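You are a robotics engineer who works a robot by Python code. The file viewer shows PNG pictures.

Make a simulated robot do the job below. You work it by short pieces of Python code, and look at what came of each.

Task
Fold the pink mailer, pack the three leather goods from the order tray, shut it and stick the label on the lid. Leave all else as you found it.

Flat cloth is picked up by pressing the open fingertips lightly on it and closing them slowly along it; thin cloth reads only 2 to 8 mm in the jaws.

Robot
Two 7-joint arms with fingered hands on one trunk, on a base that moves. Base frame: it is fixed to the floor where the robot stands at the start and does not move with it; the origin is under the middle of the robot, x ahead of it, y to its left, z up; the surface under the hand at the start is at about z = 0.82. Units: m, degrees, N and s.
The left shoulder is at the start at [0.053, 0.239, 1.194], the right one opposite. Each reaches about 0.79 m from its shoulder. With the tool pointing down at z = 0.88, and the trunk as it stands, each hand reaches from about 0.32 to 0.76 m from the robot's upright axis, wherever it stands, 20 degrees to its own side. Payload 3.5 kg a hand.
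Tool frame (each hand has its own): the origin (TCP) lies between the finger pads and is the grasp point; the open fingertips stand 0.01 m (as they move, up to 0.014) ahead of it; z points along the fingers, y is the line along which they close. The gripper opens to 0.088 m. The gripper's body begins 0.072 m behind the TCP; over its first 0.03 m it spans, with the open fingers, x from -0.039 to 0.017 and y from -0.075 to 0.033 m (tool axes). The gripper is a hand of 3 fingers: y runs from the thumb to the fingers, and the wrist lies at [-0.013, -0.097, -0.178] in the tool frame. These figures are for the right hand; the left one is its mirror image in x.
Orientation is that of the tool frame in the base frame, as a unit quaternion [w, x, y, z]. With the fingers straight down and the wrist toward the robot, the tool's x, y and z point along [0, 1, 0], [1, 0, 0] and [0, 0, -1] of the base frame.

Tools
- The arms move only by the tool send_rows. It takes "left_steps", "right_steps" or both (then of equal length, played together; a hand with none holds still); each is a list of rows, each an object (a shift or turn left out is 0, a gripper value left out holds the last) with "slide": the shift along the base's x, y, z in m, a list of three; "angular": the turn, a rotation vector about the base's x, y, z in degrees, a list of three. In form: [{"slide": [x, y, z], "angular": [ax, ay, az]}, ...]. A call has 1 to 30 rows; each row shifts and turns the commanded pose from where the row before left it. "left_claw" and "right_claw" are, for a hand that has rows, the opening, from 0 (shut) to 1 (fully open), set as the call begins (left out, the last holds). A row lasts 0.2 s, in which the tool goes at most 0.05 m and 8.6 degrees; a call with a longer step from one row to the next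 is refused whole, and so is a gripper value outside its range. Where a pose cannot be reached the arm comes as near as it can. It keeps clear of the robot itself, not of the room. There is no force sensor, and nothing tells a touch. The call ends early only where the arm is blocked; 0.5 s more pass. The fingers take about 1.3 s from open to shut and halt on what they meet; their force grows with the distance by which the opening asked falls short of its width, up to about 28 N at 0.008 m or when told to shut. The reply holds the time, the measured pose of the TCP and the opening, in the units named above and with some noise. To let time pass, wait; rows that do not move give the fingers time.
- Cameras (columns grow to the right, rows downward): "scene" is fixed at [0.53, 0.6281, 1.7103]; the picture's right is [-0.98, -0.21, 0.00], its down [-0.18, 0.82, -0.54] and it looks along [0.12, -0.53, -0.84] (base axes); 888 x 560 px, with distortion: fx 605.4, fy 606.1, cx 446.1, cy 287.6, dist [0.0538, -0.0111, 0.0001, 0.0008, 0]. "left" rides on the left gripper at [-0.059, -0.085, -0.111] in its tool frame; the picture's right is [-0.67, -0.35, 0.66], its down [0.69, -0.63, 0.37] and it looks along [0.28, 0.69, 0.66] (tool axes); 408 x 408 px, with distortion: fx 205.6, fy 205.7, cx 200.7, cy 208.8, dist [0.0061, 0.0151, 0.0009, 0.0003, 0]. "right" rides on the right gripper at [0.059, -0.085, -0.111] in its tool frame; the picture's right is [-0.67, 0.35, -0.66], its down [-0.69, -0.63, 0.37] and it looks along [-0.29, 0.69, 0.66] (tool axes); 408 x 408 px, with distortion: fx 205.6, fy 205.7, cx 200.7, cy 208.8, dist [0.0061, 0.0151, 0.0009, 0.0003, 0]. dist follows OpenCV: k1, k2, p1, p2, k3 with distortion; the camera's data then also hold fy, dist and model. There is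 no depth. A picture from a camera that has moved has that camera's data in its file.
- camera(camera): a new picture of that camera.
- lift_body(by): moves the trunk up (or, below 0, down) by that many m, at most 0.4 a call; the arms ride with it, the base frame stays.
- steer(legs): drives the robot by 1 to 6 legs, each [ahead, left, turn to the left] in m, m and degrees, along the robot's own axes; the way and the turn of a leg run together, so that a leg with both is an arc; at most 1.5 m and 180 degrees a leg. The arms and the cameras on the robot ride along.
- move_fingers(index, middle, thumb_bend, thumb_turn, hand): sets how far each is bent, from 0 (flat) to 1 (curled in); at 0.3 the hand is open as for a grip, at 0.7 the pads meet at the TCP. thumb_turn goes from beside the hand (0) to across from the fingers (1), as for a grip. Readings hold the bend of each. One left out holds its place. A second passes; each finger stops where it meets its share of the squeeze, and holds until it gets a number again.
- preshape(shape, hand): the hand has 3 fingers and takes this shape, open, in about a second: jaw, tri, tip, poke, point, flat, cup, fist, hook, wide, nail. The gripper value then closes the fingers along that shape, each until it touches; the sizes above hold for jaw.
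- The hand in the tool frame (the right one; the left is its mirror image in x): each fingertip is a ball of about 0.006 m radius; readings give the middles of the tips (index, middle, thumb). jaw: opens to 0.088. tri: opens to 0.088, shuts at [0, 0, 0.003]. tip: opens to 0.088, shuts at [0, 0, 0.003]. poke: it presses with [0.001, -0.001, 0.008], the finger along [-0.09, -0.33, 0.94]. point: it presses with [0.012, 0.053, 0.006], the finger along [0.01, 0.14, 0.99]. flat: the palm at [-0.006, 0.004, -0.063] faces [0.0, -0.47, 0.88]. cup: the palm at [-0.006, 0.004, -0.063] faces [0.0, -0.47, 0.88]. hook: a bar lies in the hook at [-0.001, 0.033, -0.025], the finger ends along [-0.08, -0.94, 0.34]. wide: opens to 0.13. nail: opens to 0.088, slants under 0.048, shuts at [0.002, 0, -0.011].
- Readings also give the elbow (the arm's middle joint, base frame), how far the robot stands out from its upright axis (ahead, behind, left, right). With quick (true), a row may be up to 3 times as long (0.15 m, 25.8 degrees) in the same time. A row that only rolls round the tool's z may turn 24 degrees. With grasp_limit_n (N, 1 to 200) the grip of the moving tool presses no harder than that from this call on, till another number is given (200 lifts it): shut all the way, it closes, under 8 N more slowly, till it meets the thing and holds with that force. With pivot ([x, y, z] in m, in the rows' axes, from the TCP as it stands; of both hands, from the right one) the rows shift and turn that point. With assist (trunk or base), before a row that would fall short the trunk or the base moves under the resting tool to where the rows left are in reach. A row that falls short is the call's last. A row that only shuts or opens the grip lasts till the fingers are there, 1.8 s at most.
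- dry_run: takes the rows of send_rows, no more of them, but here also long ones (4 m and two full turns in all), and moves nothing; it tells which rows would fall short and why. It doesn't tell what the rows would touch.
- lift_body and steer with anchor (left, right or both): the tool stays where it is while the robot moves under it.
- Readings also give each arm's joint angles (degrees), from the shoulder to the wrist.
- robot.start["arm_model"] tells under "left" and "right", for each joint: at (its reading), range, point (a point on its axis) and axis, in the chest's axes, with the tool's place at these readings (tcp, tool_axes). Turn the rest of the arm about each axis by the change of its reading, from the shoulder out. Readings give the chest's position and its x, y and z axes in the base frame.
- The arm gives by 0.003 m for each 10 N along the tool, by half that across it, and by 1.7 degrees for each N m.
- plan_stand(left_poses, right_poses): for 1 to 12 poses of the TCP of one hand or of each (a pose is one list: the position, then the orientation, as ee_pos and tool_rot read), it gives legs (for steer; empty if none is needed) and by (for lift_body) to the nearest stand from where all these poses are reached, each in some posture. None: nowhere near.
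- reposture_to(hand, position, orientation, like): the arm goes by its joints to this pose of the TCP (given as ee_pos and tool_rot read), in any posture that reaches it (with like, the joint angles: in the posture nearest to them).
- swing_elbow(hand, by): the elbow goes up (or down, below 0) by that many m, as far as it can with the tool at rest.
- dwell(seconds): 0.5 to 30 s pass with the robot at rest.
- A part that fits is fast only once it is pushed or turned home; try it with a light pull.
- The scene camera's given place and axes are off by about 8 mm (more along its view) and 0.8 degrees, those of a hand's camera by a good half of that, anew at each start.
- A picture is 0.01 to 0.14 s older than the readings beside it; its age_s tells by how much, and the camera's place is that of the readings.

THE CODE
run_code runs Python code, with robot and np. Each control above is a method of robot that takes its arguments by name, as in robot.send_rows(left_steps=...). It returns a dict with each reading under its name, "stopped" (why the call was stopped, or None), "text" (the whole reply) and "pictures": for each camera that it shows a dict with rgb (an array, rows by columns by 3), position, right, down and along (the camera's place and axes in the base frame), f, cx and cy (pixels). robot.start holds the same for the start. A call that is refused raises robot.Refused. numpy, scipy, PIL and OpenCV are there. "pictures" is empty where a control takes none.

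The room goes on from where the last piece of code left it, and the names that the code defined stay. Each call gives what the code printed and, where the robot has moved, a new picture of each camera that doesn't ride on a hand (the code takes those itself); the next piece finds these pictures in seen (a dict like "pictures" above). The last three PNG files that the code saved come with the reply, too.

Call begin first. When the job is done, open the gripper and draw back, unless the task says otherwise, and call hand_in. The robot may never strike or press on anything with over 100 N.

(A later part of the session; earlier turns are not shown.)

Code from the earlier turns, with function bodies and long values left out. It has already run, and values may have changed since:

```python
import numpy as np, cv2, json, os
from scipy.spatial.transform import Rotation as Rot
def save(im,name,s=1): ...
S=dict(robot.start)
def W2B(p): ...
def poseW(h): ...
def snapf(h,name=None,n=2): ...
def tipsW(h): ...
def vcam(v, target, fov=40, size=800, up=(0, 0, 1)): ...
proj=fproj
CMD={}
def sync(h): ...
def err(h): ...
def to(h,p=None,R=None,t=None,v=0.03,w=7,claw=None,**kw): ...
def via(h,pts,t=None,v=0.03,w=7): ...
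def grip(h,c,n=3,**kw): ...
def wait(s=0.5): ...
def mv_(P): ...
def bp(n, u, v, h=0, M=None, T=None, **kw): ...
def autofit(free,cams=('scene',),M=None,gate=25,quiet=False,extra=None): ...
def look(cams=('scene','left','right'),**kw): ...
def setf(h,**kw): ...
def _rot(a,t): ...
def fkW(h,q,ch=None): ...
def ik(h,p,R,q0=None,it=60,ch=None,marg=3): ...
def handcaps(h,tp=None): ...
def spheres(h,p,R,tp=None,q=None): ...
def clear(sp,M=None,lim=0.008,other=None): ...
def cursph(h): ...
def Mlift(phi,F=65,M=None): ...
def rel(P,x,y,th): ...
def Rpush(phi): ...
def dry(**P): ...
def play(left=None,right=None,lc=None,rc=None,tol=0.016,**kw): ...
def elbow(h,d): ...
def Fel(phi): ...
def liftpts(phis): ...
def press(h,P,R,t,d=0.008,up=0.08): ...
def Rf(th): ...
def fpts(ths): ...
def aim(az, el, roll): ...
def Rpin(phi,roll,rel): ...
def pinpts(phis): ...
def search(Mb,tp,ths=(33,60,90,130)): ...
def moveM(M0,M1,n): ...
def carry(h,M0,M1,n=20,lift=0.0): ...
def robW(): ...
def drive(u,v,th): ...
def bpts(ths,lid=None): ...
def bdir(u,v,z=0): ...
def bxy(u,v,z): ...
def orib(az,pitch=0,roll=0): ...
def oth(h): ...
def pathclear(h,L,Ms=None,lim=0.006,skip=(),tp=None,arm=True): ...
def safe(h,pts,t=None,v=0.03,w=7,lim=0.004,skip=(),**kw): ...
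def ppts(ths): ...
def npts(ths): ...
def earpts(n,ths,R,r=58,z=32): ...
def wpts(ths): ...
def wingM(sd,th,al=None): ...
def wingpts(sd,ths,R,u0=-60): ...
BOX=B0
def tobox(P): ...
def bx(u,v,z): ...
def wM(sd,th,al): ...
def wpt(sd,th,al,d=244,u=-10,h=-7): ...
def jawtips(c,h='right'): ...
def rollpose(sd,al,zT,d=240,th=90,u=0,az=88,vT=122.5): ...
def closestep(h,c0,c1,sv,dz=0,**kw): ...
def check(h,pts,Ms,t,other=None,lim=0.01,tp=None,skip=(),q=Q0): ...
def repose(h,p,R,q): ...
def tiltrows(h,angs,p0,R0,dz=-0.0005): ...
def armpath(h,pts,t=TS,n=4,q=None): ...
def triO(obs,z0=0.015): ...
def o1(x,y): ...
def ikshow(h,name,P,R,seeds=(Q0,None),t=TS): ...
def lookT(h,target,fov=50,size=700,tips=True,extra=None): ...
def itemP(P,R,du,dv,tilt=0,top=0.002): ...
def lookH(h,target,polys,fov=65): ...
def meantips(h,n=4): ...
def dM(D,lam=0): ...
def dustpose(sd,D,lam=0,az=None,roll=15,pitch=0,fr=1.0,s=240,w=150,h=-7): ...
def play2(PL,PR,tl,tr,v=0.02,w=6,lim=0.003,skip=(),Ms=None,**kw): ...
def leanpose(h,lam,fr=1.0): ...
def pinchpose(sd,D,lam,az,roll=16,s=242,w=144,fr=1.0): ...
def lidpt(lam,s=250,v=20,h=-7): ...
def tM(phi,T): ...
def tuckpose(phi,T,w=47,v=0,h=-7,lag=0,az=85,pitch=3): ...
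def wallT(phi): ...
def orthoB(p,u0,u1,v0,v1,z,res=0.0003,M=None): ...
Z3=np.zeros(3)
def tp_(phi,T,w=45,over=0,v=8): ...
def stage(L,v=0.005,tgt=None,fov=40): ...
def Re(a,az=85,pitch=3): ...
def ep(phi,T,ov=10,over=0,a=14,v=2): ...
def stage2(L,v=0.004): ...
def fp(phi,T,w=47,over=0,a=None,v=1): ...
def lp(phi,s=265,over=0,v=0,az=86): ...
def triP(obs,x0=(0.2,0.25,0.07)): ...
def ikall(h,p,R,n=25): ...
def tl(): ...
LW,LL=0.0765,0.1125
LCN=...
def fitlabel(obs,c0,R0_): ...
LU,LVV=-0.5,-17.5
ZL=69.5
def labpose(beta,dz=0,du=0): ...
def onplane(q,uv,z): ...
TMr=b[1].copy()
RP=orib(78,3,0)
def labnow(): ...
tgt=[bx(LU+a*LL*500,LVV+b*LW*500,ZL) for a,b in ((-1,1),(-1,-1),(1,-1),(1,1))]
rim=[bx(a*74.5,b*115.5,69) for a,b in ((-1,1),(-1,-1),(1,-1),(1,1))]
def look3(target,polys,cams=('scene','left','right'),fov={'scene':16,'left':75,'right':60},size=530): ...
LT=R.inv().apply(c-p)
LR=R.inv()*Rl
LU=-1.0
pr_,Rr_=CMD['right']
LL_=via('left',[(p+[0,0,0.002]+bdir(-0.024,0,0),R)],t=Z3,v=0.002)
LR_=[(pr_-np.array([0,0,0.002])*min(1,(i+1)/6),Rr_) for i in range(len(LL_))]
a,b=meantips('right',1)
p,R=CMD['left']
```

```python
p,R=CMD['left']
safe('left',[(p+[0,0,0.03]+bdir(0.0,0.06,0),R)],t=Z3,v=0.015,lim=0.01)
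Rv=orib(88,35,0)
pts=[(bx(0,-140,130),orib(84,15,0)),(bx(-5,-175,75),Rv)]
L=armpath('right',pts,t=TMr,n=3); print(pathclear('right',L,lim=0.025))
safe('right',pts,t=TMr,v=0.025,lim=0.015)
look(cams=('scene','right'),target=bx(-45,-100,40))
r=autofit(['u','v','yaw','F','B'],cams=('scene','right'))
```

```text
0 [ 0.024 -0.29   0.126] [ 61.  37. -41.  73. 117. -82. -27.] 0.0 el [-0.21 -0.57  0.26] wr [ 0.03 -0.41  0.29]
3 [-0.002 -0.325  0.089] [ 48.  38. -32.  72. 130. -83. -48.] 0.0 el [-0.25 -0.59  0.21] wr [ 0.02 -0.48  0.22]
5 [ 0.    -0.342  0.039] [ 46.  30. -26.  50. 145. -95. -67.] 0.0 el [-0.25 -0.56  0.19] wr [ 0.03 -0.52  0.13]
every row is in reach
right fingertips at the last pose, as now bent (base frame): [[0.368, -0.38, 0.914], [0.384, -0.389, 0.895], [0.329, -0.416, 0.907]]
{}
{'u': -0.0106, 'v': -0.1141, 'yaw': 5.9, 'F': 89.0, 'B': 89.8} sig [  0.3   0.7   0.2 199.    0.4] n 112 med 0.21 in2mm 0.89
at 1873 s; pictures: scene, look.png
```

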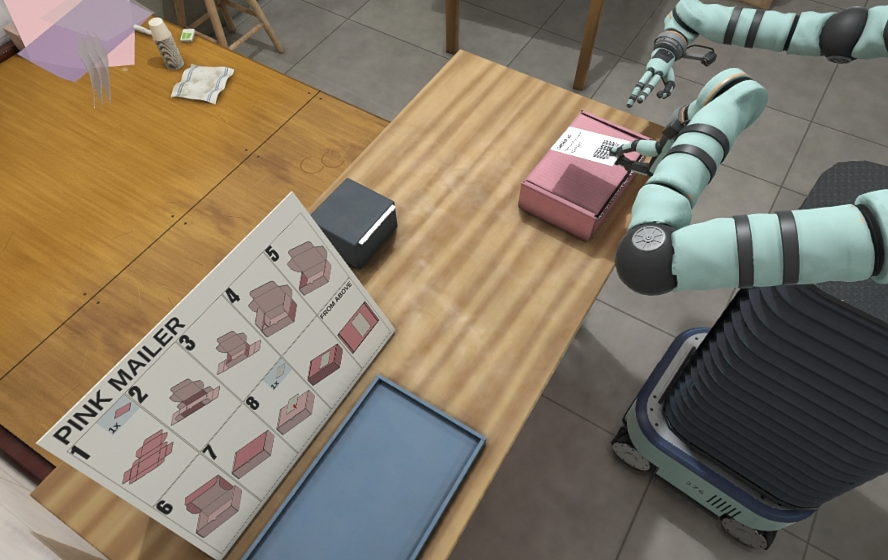

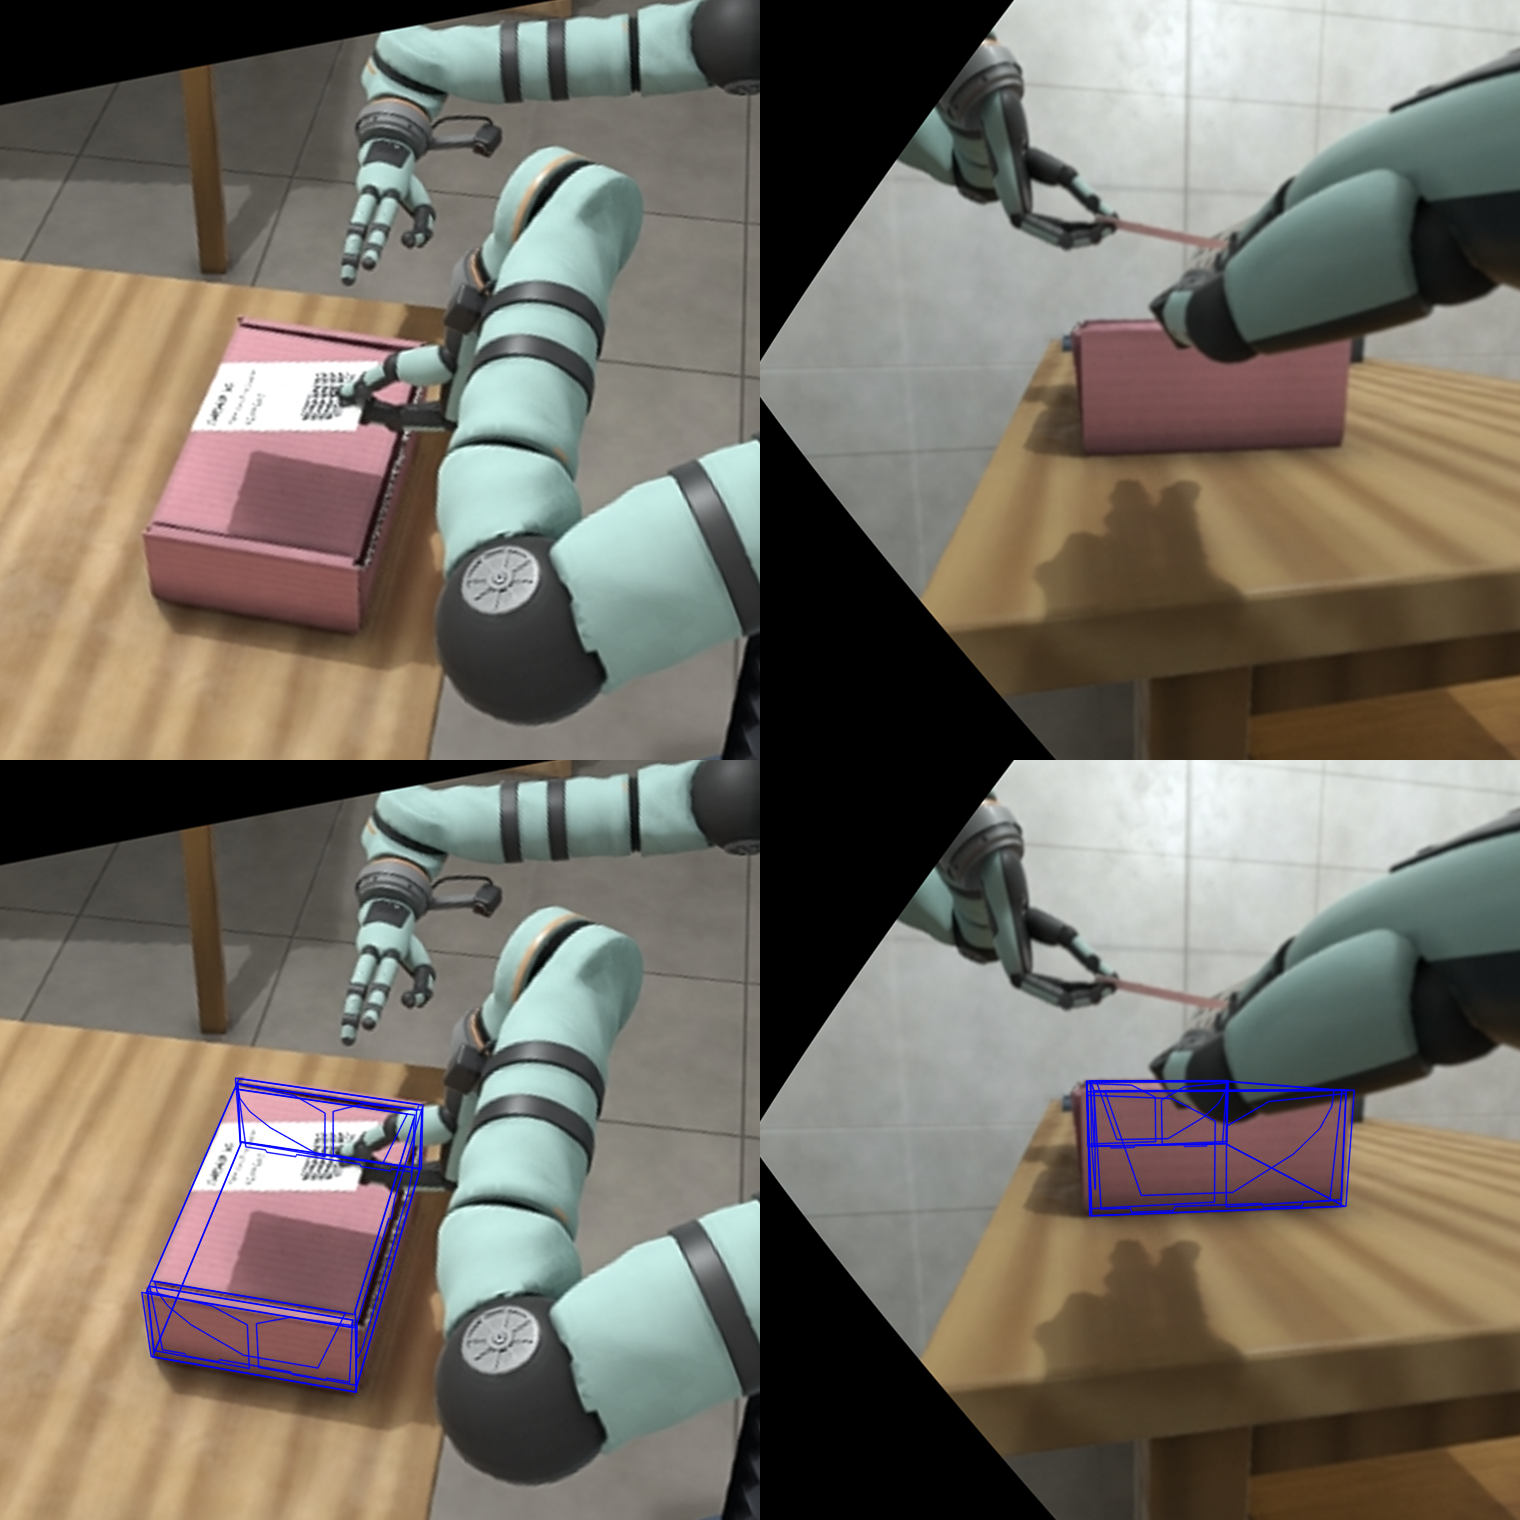

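```python
BOX.update(u=-0.0106,v=-0.1141,yaw=5.9,B=90.5,lid=89.5)
pr=snapf('right'); p,R=poseW('left')
qa=vcam(pr,bx(-70,-113,40),fov=28,size=780); qb=vcam(pr,p+bdir(-0.02,0,0),fov=18,size=780)
for F,col in ((90,(0,0,255)),(85,(255,0,0))):
    poly=[bp('F',s,-112,0,M={**BOX,'F':F}) for s in (-74,-142)]
    cv2.polylines(qa['rgb'],[np.round(proj(qa,W2B(np.array(poly)))).astype(np.int32)],False,col,1)
for dz in (0,-0.01,-0.02,-0.03):
    poly=[p+bdir(a,-0.008,dz) for a in (-0.06,0.01)]
    cv2.polylines(qb['rgb'],[np.round(proj(qb,W2B(np.array(poly)))).astype(np.int32)],False,(255,0,0),1)
for a in (0,-0.02,-0.04):
    poly=[p+bdir(a,-0.008,dz) for dz in (0,-0.03)]
    cv2.polylines(qb['rgb'],[np.round(proj(qb,W2B(np.array(poly)))).astype(np.int32)],False,(255,0,0),1)
save(np.hstack([qa['rgb'],qb['rgb']]),'look.png'); print(tobox(p),R.apply([0,0,1]))
```

```text
[-54.5983  42.202  155.2   ] [ 0.9292  0.1133 -0.3516]
at 1873 s; pictures: look.png
```

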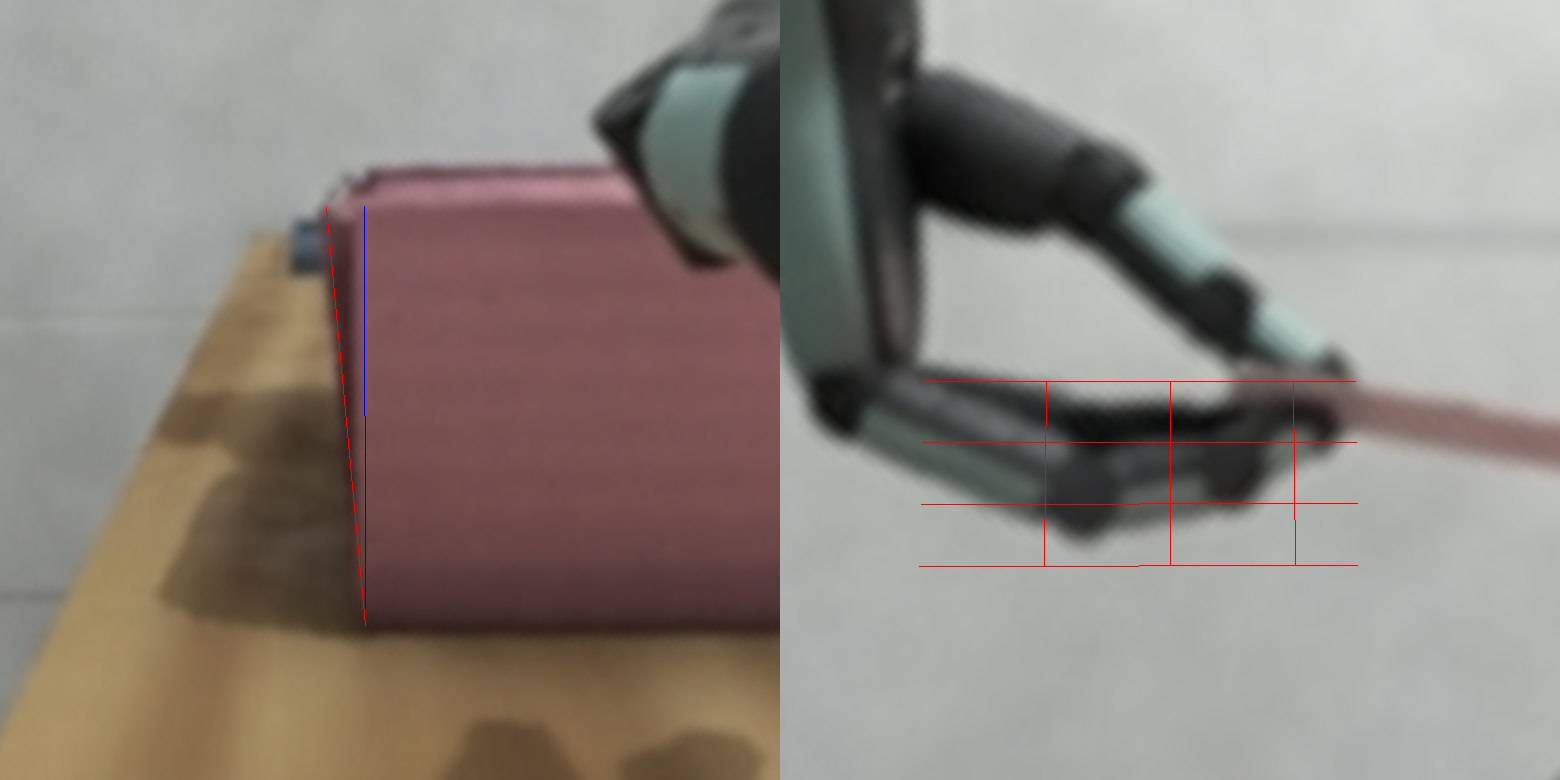

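```python
BOX['F']=85
safe('right',[(bx(0,-140,130),orib(84,15,0)),(bx(50,-105,135),RP)],t=TMr,v=0.025,lim=0.015)
print(setf('right',index=0.05,middle=0.2)); a,b=meantips('right',1); tpr=b; TMr=b[1].copy()
safe('left',[labpose(17,dz=40),labpose(17,dz=18)],t=Z3,v=0.015,w=3,lim=0.012)
wait(1)
tgt=[bx(LU+a*LL*500,LVV+b*LW*500,ZL) for a,b in ((-1,1),(-1,-1),(1,-1),(1,1))]
rim=[bx(a*74.5,b*115.5,69) for a,b in ((-1,1),(-1,-1),(1,-1),(1,1))]
Q=look3(bx(5,-15,80),[labnow(),tgt,rim],fov={'scene':15,'left':72,'right':60})
```

```text
([0.04, 0.2, 1.0, 0.27], [[0.0096, 0.0763, -0.015], [-0.0089, 0.0639, 0.0004], [0.0292, 0.032, -0.0365]])
at 1880 s; pictures: scene, look.png
```

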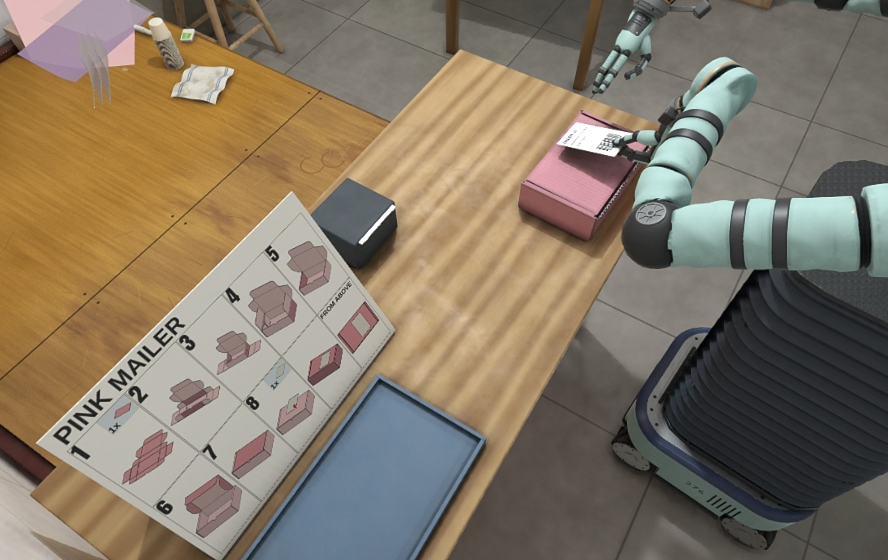

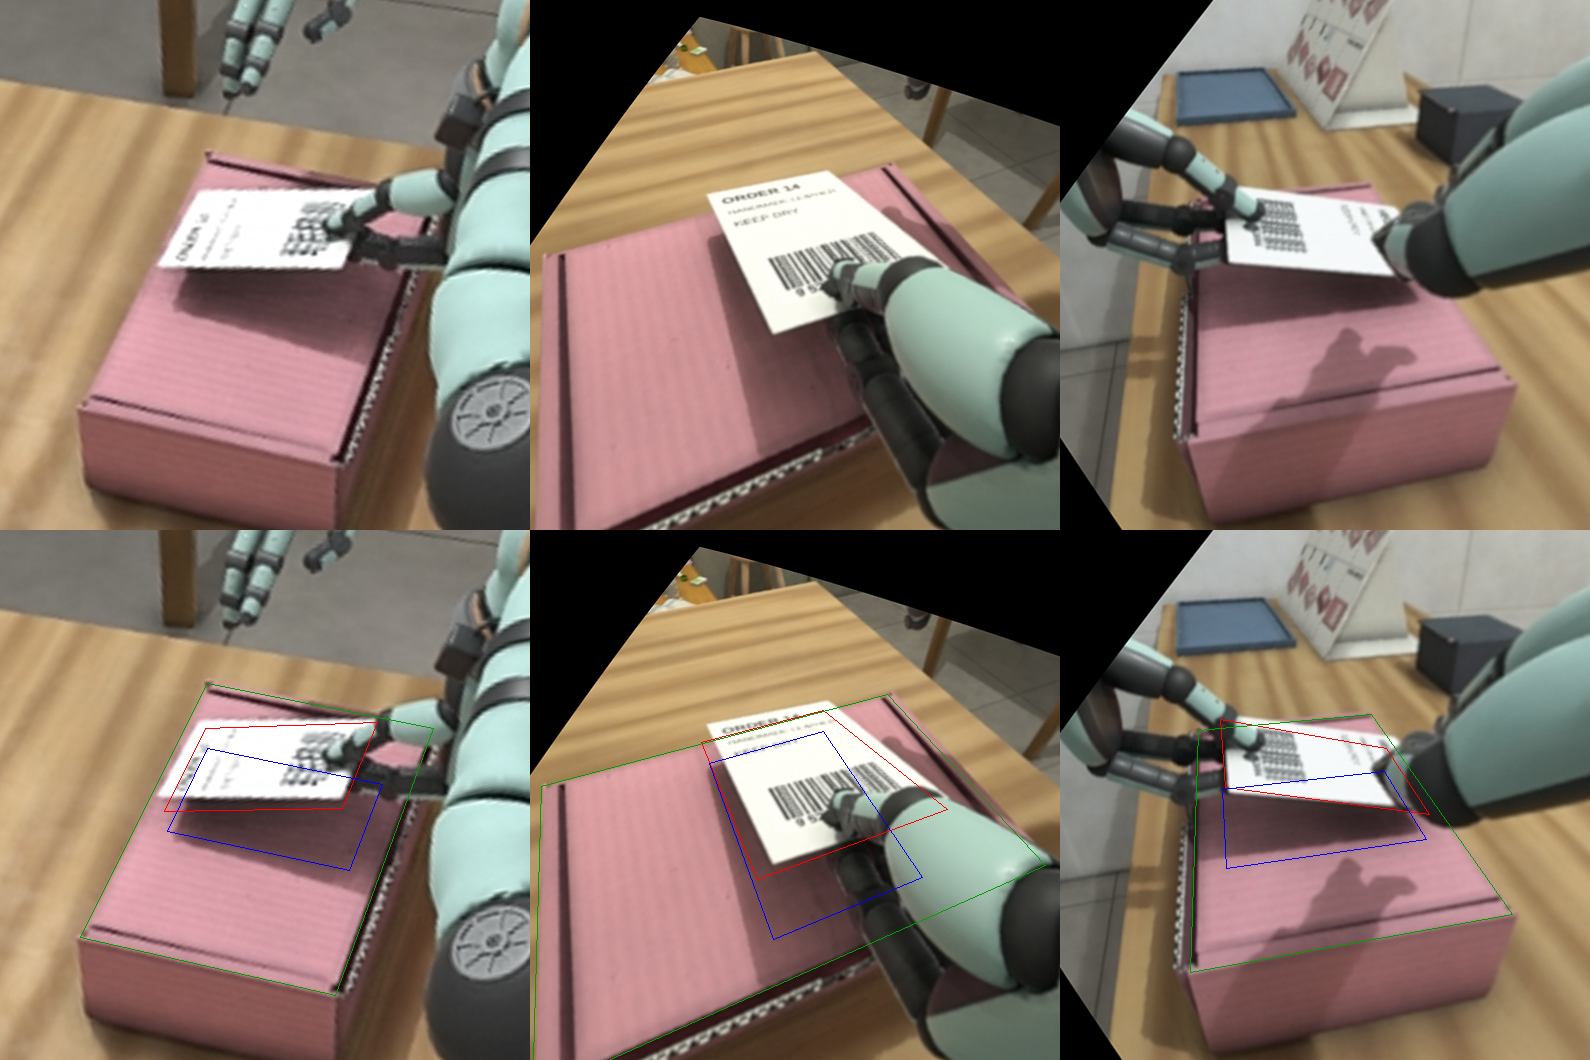

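```python
qs_,ql_,qr_=Q['scene'],Q['left'],Q['right']
obs=[(qs_,'FL',(158,266)),(qs_,'FR',(199,189)),(qs_,'NL',(343,269)),(ql_,'FL',(176,194)),(ql_,'FR',(299,170)),(ql_,'NL',(244,335)),(qr_,'NR',(167,263)),(qr_,'FL',(337,207))]
p,R=poseW('left')
c,Rl,e=fitlabel(obs,p+R.apply(LT),R*LR)
print(tobox(c).round(1),Rl.as_euler('ZYX',degrees=True).round(1),e)
print([tobox(c+Rl.apply(LCN[k])).round(1) for k in LCN])
for nm,o in (('back-left',[(qs_,(80,407)),(ql_,(13,256)),(qr_,(310,184))]),('back-right',[(qs_,(206,152)),(ql_,(362,163)),(qr_,(456,381))])):
    X,e=triP(o,x0=bx(0,0,69)); print(nm,tobox(X).round(1),e)
LT=R.inv().apply(c-p); LR=R.inv()*Rl; print(LT,LR.as_matrix().T.round(3))
ZL=70.5; LU=0
for beta in (15,16,17):
    P_,R_=labpose(beta); print(beta,tobox(P_).round(1),np.degrees(np.arcsin(R_.apply([0,0,1])[2])).round(1),(R_.apply([1,0,0])).round(2))
```

```text
[  4.7 -21.  106.6] [ 6.4 13.4  3.4] [ 1.  -1.4  1.4 -1.1 -1.  -0.8 -0.9  0.2 -1.1 -0.4 -1.7 -0.2  1.1  1.4 -1.8  1.4]
[array([-49.8,  16.7, 121.9]), array([-50.2, -59.7, 117.4]), array([ 59.2, -58.7,  91.3]), array([59.6, 17.7, 95.7])]
back-left [ 74.1 114.9  69. ] [ 0.5 -0.4 -0.5  0.5  0.8  0.2]
back-right [  74.4 -116.9   70.6] [ 1.2 -1.5 -2.5 -0.8 -0.8  1.5]
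[ 0.0059 -0.0077  0.0462] [[-0.004 -0.185  0.983]
 [-1.     0.002 -0.004]
 [-0.002 -0.983 -0.185]]
15 [-43.  -11.5  98.1] -25.7 [ 0.1 -1.  -0. ]
16 [-42.5 -11.5  99.8] -26.7 [ 0.1 -1.  -0. ]
17 [-42.  -11.5 101.5] -27.7 [ 0.1 -1.  -0. ]
at 1880 s; pictures: none, as the robot has not moved
```

```python
play(left=via('left',[labpose(17,dz=12),labpose(17,dz=-1)],t=Z3,v=0.003,w=1.5))
wait(0.5); print(tobox(np.array(labnow())).round(1),err('left'))
safe('right',[(bx(47,-60,120),RP),(bx(43,-18.5,104),RP),(bx(43,-18.5,90),RP)],t=TMr,v=0.015,lim=0.005)
for z in (84,81.5,79.5):
    to('right',bx(43,-18.5,z),RP,t=TMr,v=0.003)
    a,b=meantips('right',1); print(z,tobox(a)[1].round(1),(b[1]*1000).round(1),err('right'))
tgt=[bx(LU+a*LL*500,LVV+b*LW*500,ZL) for a,b in ((-1,1),(-1,-1),(1,-1),(1,1))]
Q=look3(bx(0,-15,78),[labnow(),tgt,rim],fov={'scene':12,'left':62,'right':62})
```

```text
[[-52.1  21.  102. ]
 [-52.1 -55.5 102.1]
 [ 55.7 -55.6  69.6]
 [ 55.6  20.9  69.5]] (array([-0.7,  0.1, -0.3]), array([-0.1, -0.2,  0. ]))
84 [ 44.6 -18.8  84. ] [-8.9 63.9  0.4] (array([ 1.7, -0.1, -0.2]), array([0.2, 0.1, 0.1]))
81.5 [ 44.4 -18.   81.9] [-8.9 63.9  0.4] (array([1.4, 0.6, 0. ]), array([0.3, 0. , 0.1]))
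79.5 [ 44.6 -19.5  80.5] [-10.3  63.7  -0.1] (array([ 0.4, -0.5,  0.1]), array([0.3, 0. , 0.1]))
at 1888 s; pictures: scene, look.png
```

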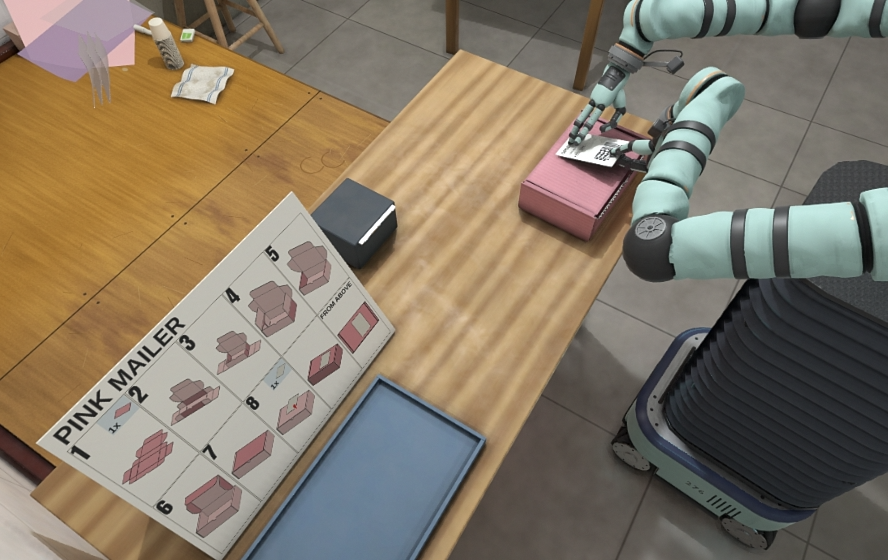

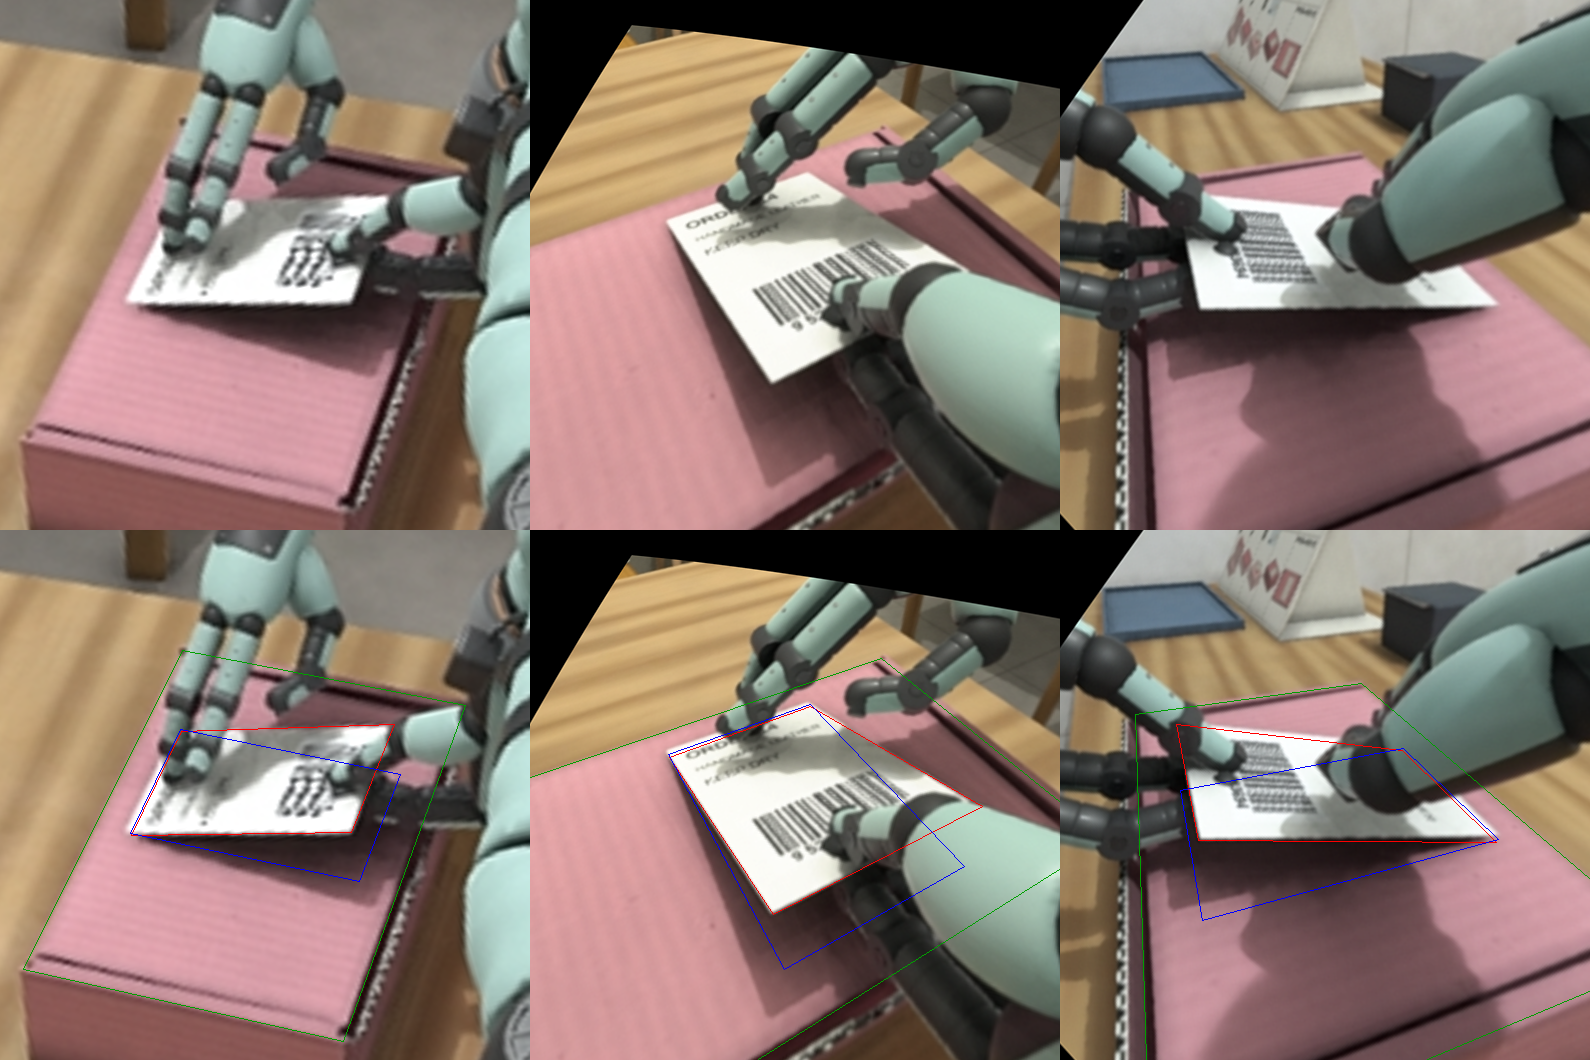

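```python
to('right',bx(43,-18.5,78),RP,t=TMr,v=0.003)
p,R=CMD['left']
play(left=[(p+[0,0,z/1000],R) for z in (1,3,5,6,7,7,7,7)],lc=0.16)
for i in range(3):
    wait(0.7); print(np.round(np.array(S['left_fingertips'])*1000,1).tolist(),S['left_gripper_width'])
print(tobox(tipsW('left')).round(1),tobox(tipsW('right'))[1].round(1),S['right_fingertips'][1],err('left'))
Q=look3(bx(0,-15,78),[tgt,rim],fov={'scene':12,'left':62,'right':62})
```

```text
[[-5.5, 12.8, 4.5], [8.7, 13.2, 3.2], [-0.4, -13.0, 2.6]] 0.0136
[[-5.5, 12.8, 4.5], [8.7, 13.2, 3.2], [-0.4, -13.0, 2.6]] 0.0136
[[-5.5, 12.8, 4.5], [8.4, 13.1, 4.0], [-0.4, -13.0, 2.6]] 0.0136
[[-43.7  -6.   94.1]
 [-44.3 -19.9  94. ]
 [-33.5 -11.1 117.8]] [ 43.9 -16.1  80.9] [-0.0087, 0.0641, 0.0003] (array([ 0.2, -0. , -0. ]), array([-0. , -0.2,  0. ]))
at 1893 s; pictures: scene, look.png
```

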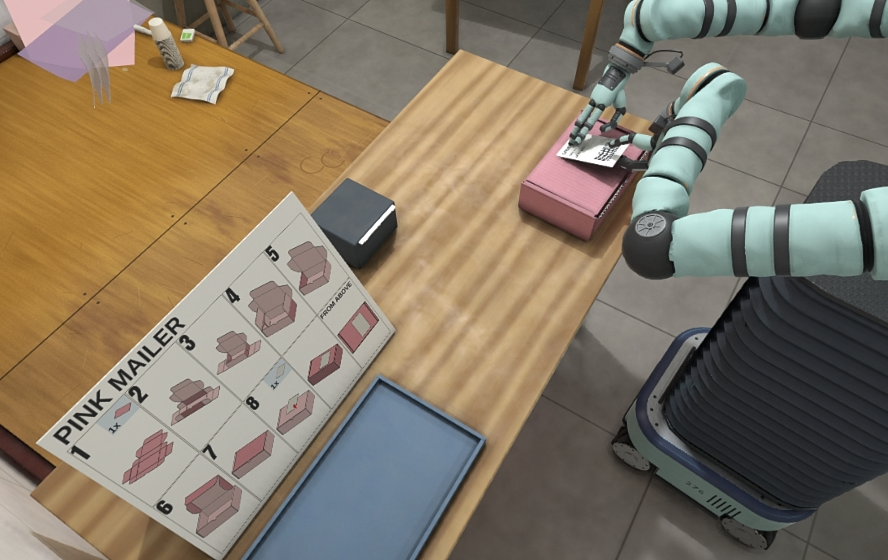

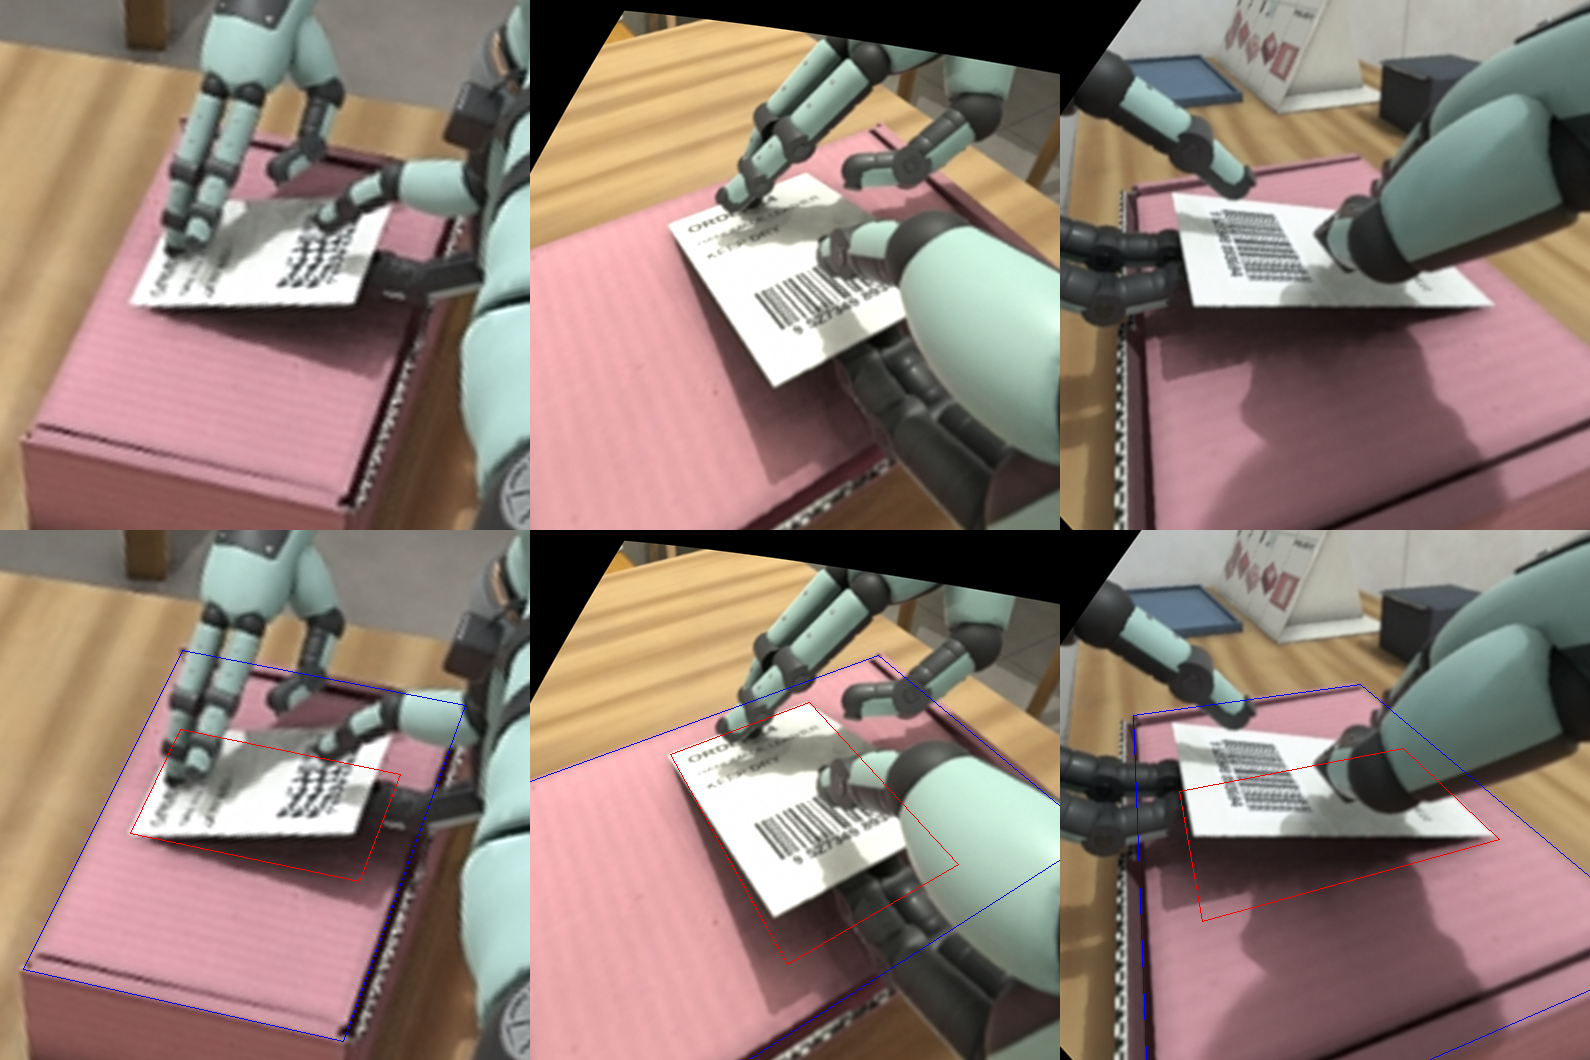

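```python
p,R=CMD['left']
play(left=via('left',[(p+bdir(-0.007,0,0.001),R)],t=Z3,v=0.0015))
print(tobox(tipsW('left')).round(1),tobox(tipsW('right'))[1].round(1),S['right_fingertips'][1],err('left'))
Q=look3(bx(0,-15,78),[tgt,rim],fov={'scene':12,'left':62,'right':62})
```

```text
[[-51.3  -5.8  93.6]
 [-53.2 -20.5  94.3]
 [-41.1 -11.  117.3]] [ 44.1 -15.8  80.3] [-0.0087, 0.0641, 0.0003] (array([-0.4,  0.1, -1.5]), array([-0.1, -0.1, -0.1]))
at 1895 s; pictures: scene, look.png
```

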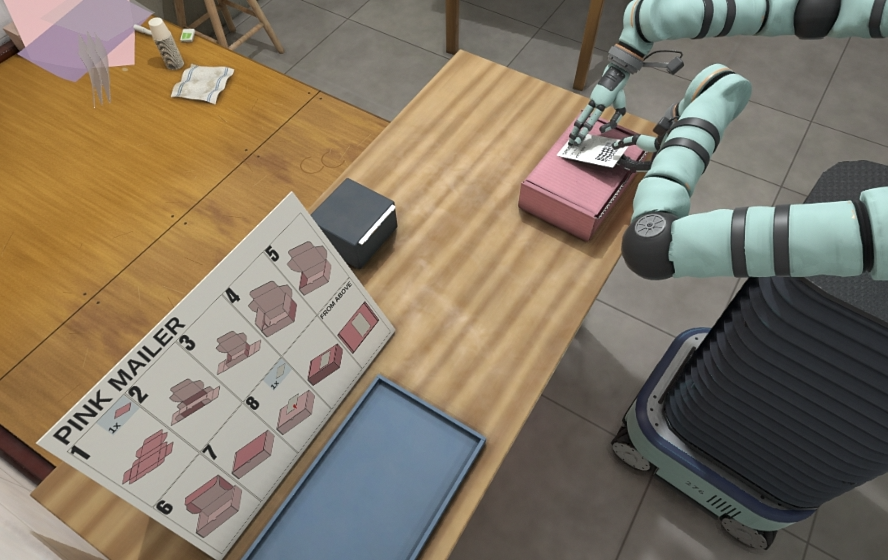

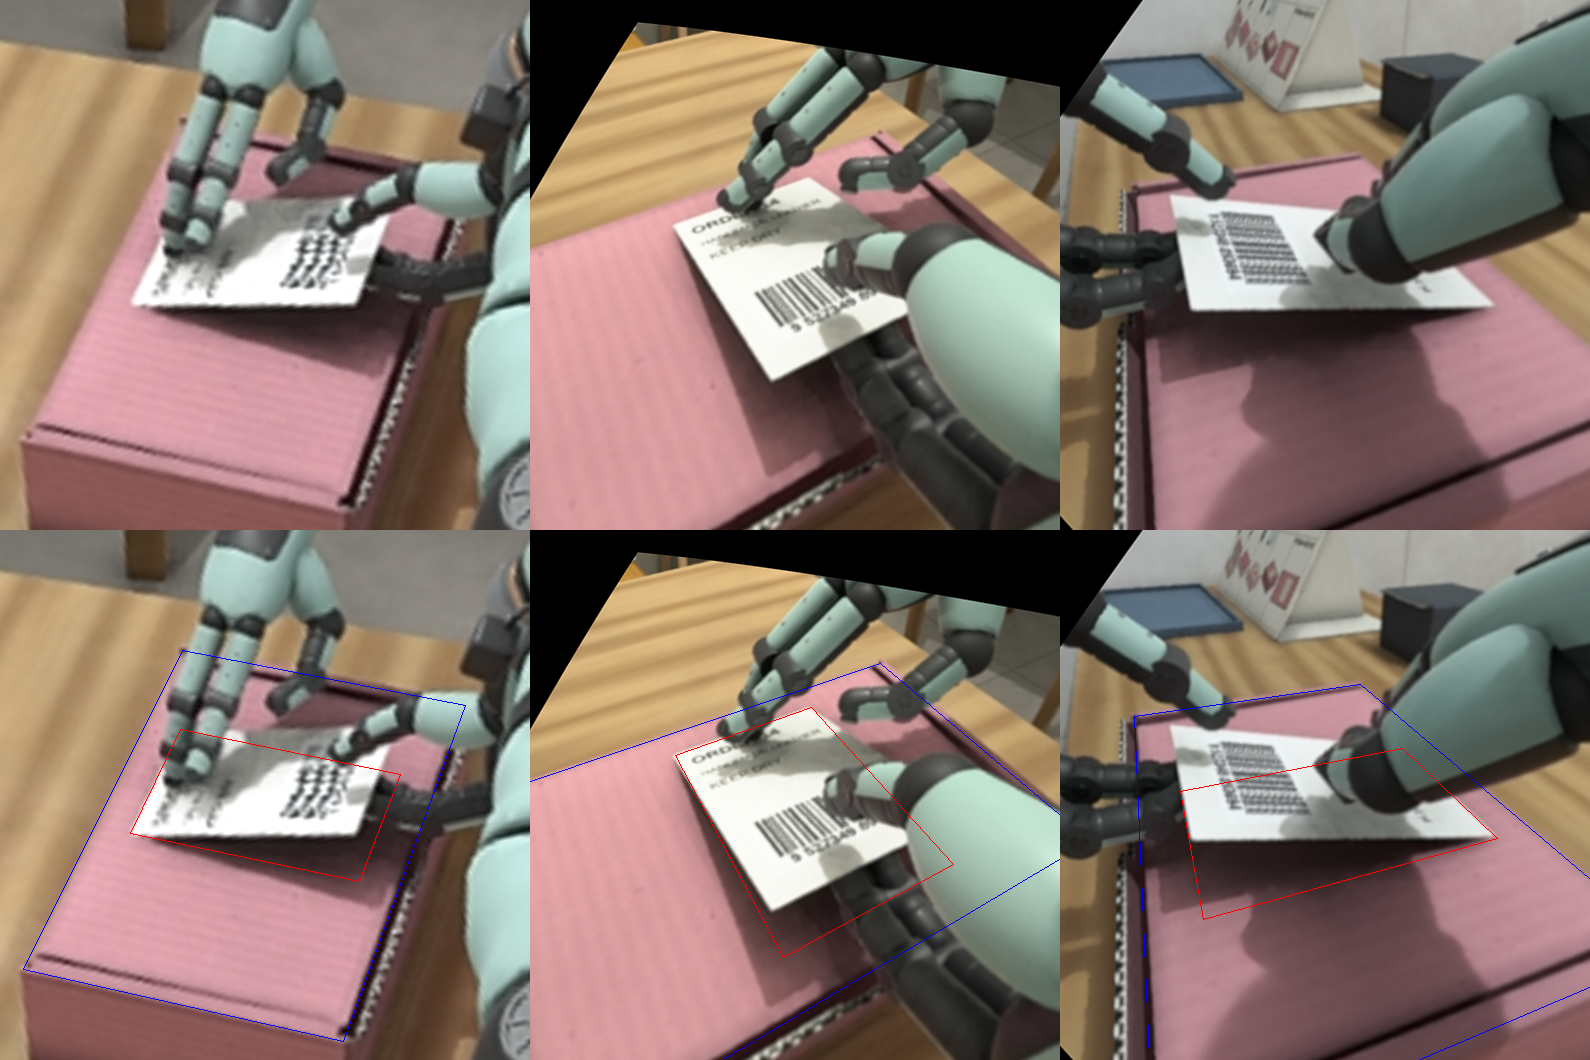

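```python
p,R=CMD['left']; pr_,Rr_=CMD['right']
LL_=via('left',[(p+bdir(-0.022,0,0.001),R)],t=Z3,v=0.0015)
LR_=[(pr_-np.array([0,0,0.0022])*min(1,(i+1)/7),Rr_) for i in range(len(LL_))]
play(left=LL_,right=LR_)
wait(0.5)
print(tobox(tipsW('left')).round(1),tobox(tipsW('right'))[1].round(1),S['right_fingertips'][1],err('right'))
Q=look3(bx(0,-15,72),[tgt,rim],fov={'scene':12,'left':62,'right':62})
```

```text
[[-72.2  -5.   96.1]
 [-74.1 -19.7  96.8]
 [-62.1 -10.1 119.8]] [ 45.7 -15.6  77.1] [-0.0092, 0.0652, -0.0004] (array([2.1, 2. , 0. ]), array([0.3, 0. , 0.1]))
at 1899 s; pictures: scene, look.png
```

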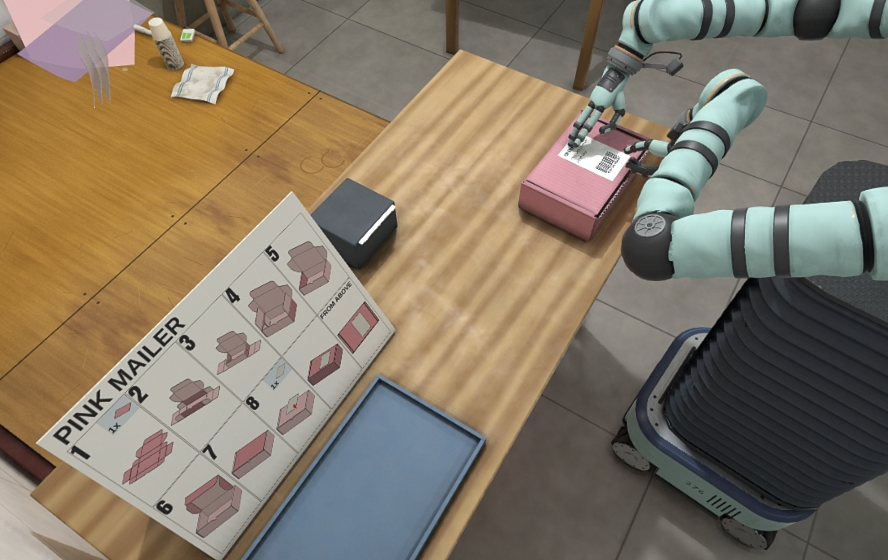

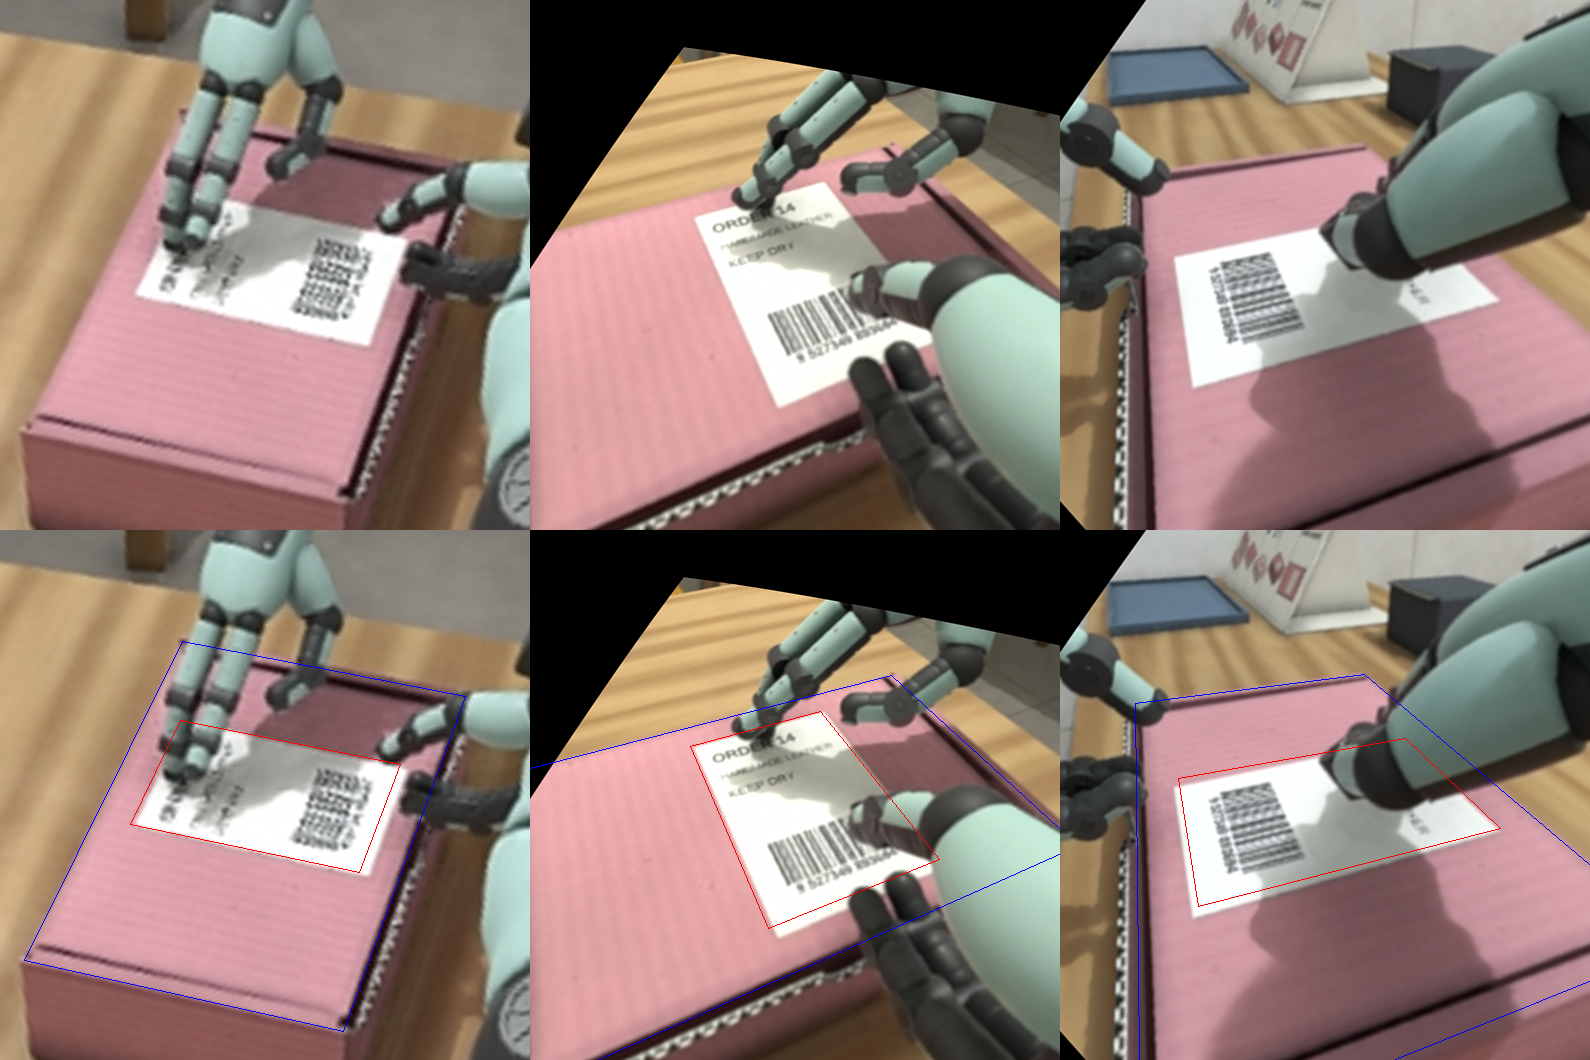

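```python
pr_,Rr_=CMD['right']
to('right',pr_+[0,0,0.012],Rr_,v=0.003)
safe('right',[(bx(45,-40,125),RP),(bx(0,-120,150),RP)],t=TMr,v=0.02,lim=0.003)
p,R=CMD['left']
safe('left',[(p+[0,0,0.05],R),(bx(0,90,165),R)],t=Z3,v=0.02,lim=0.002)
drive(-0.4885,-0.1265,2.5)
for h in ('left','right'): sync(h); print(h,tobox(poseW(h)[0]).round(0))
qa=np.array(S['left_joint angles']); print(qa)
P1=bx(90,110,150); R1=orib(-60,0,0)
qb,e=ik('left',P1,R1,np.array([67.,47,-50,88,105,-75,6])); print(qb.round(),e)
FKP=[]
for s in np.linspace(0,1,9)[1:]:
    o=fkW('left',qa+(qb-qa)*s); FKP.append((o[0],Rot.from_matrix(o[1])))
FKP[-1]=(P1,R1)
L=armpath('left',FKP,t=Z3,n=4); print(pathclear('left',L,lim=0.04))
```

```text
drive None [-0.4901 -0.1283  2.8   ]
left offset [-0.1639  0.8782 -0.225 ] [0.329  0.4197 0.4815] [-0.0229 -0.0433 -0.0164]
right offset [ 0.1356 -0.0402 -0.575 ] [0.9776 0.6814 0.37  ] [-0.0338  0.0223  0.0005]
left [ 54. 190. 165.]
right [ 34. -82. 146.]
[  57.1   50.4  -47.2  115.7   88.3 -115.4  -73.6]
[ 65.  46. -51.  87.  99. -71.  10.] 5.282250027540631e-06
0 [0.024 0.079 0.163] [  57.   50.  -47.  114.   89. -114.  -70.] 0.0 el [-0.23  0.3   0.28] wr [-0.08  0.06  0.33]
4 [0.028 0.073 0.153] [  56.   47.  -44.  109.   91. -110.  -56.] 0.0 el [-0.22  0.29  0.27] wr [-0.06  0.06  0.33]
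8 [0.032 0.064 0.144] [  56.   45.  -42.  105.   92. -106.  -42.] 0.0 el [-0.22  0.28  0.26] wr [-0.04  0.07  0.33]
12 [0.038 0.051 0.139] [  56.   42.  -39.  100.   93. -102.  -28.] 0.0 el [-0.22  0.27  0.25] wr [-0.03  0.07  0.33]
16 [0.045 0.035 0.138] [ 56.  40. -37.  95.  93. -97. -14.] 0.0 el [-0.21  0.26  0.25] wr [-0.01  0.08  0.33]
20 [0.056 0.018 0.143] [ 56.  38. -34.  90.  93. -92.   1.] 0.0 el [-0.21  0.25  0.25] wr [0.01 0.08 0.33]
23 [0.068 0.005 0.15 ] [ 56.  36. -32.  86.  93. -88.  11.] 0.0 el [-0.21  0.24  0.24] wr [0.02 0.09 0.33]
every row is in reach
left fingertips at the last pose, as now bent (base frame): [[0.573, -0.174, 0.965], [0.587, -0.172, 0.967], [0.575, -0.146, 0.967]]
{}
at 1916 s; pictures: scene
```

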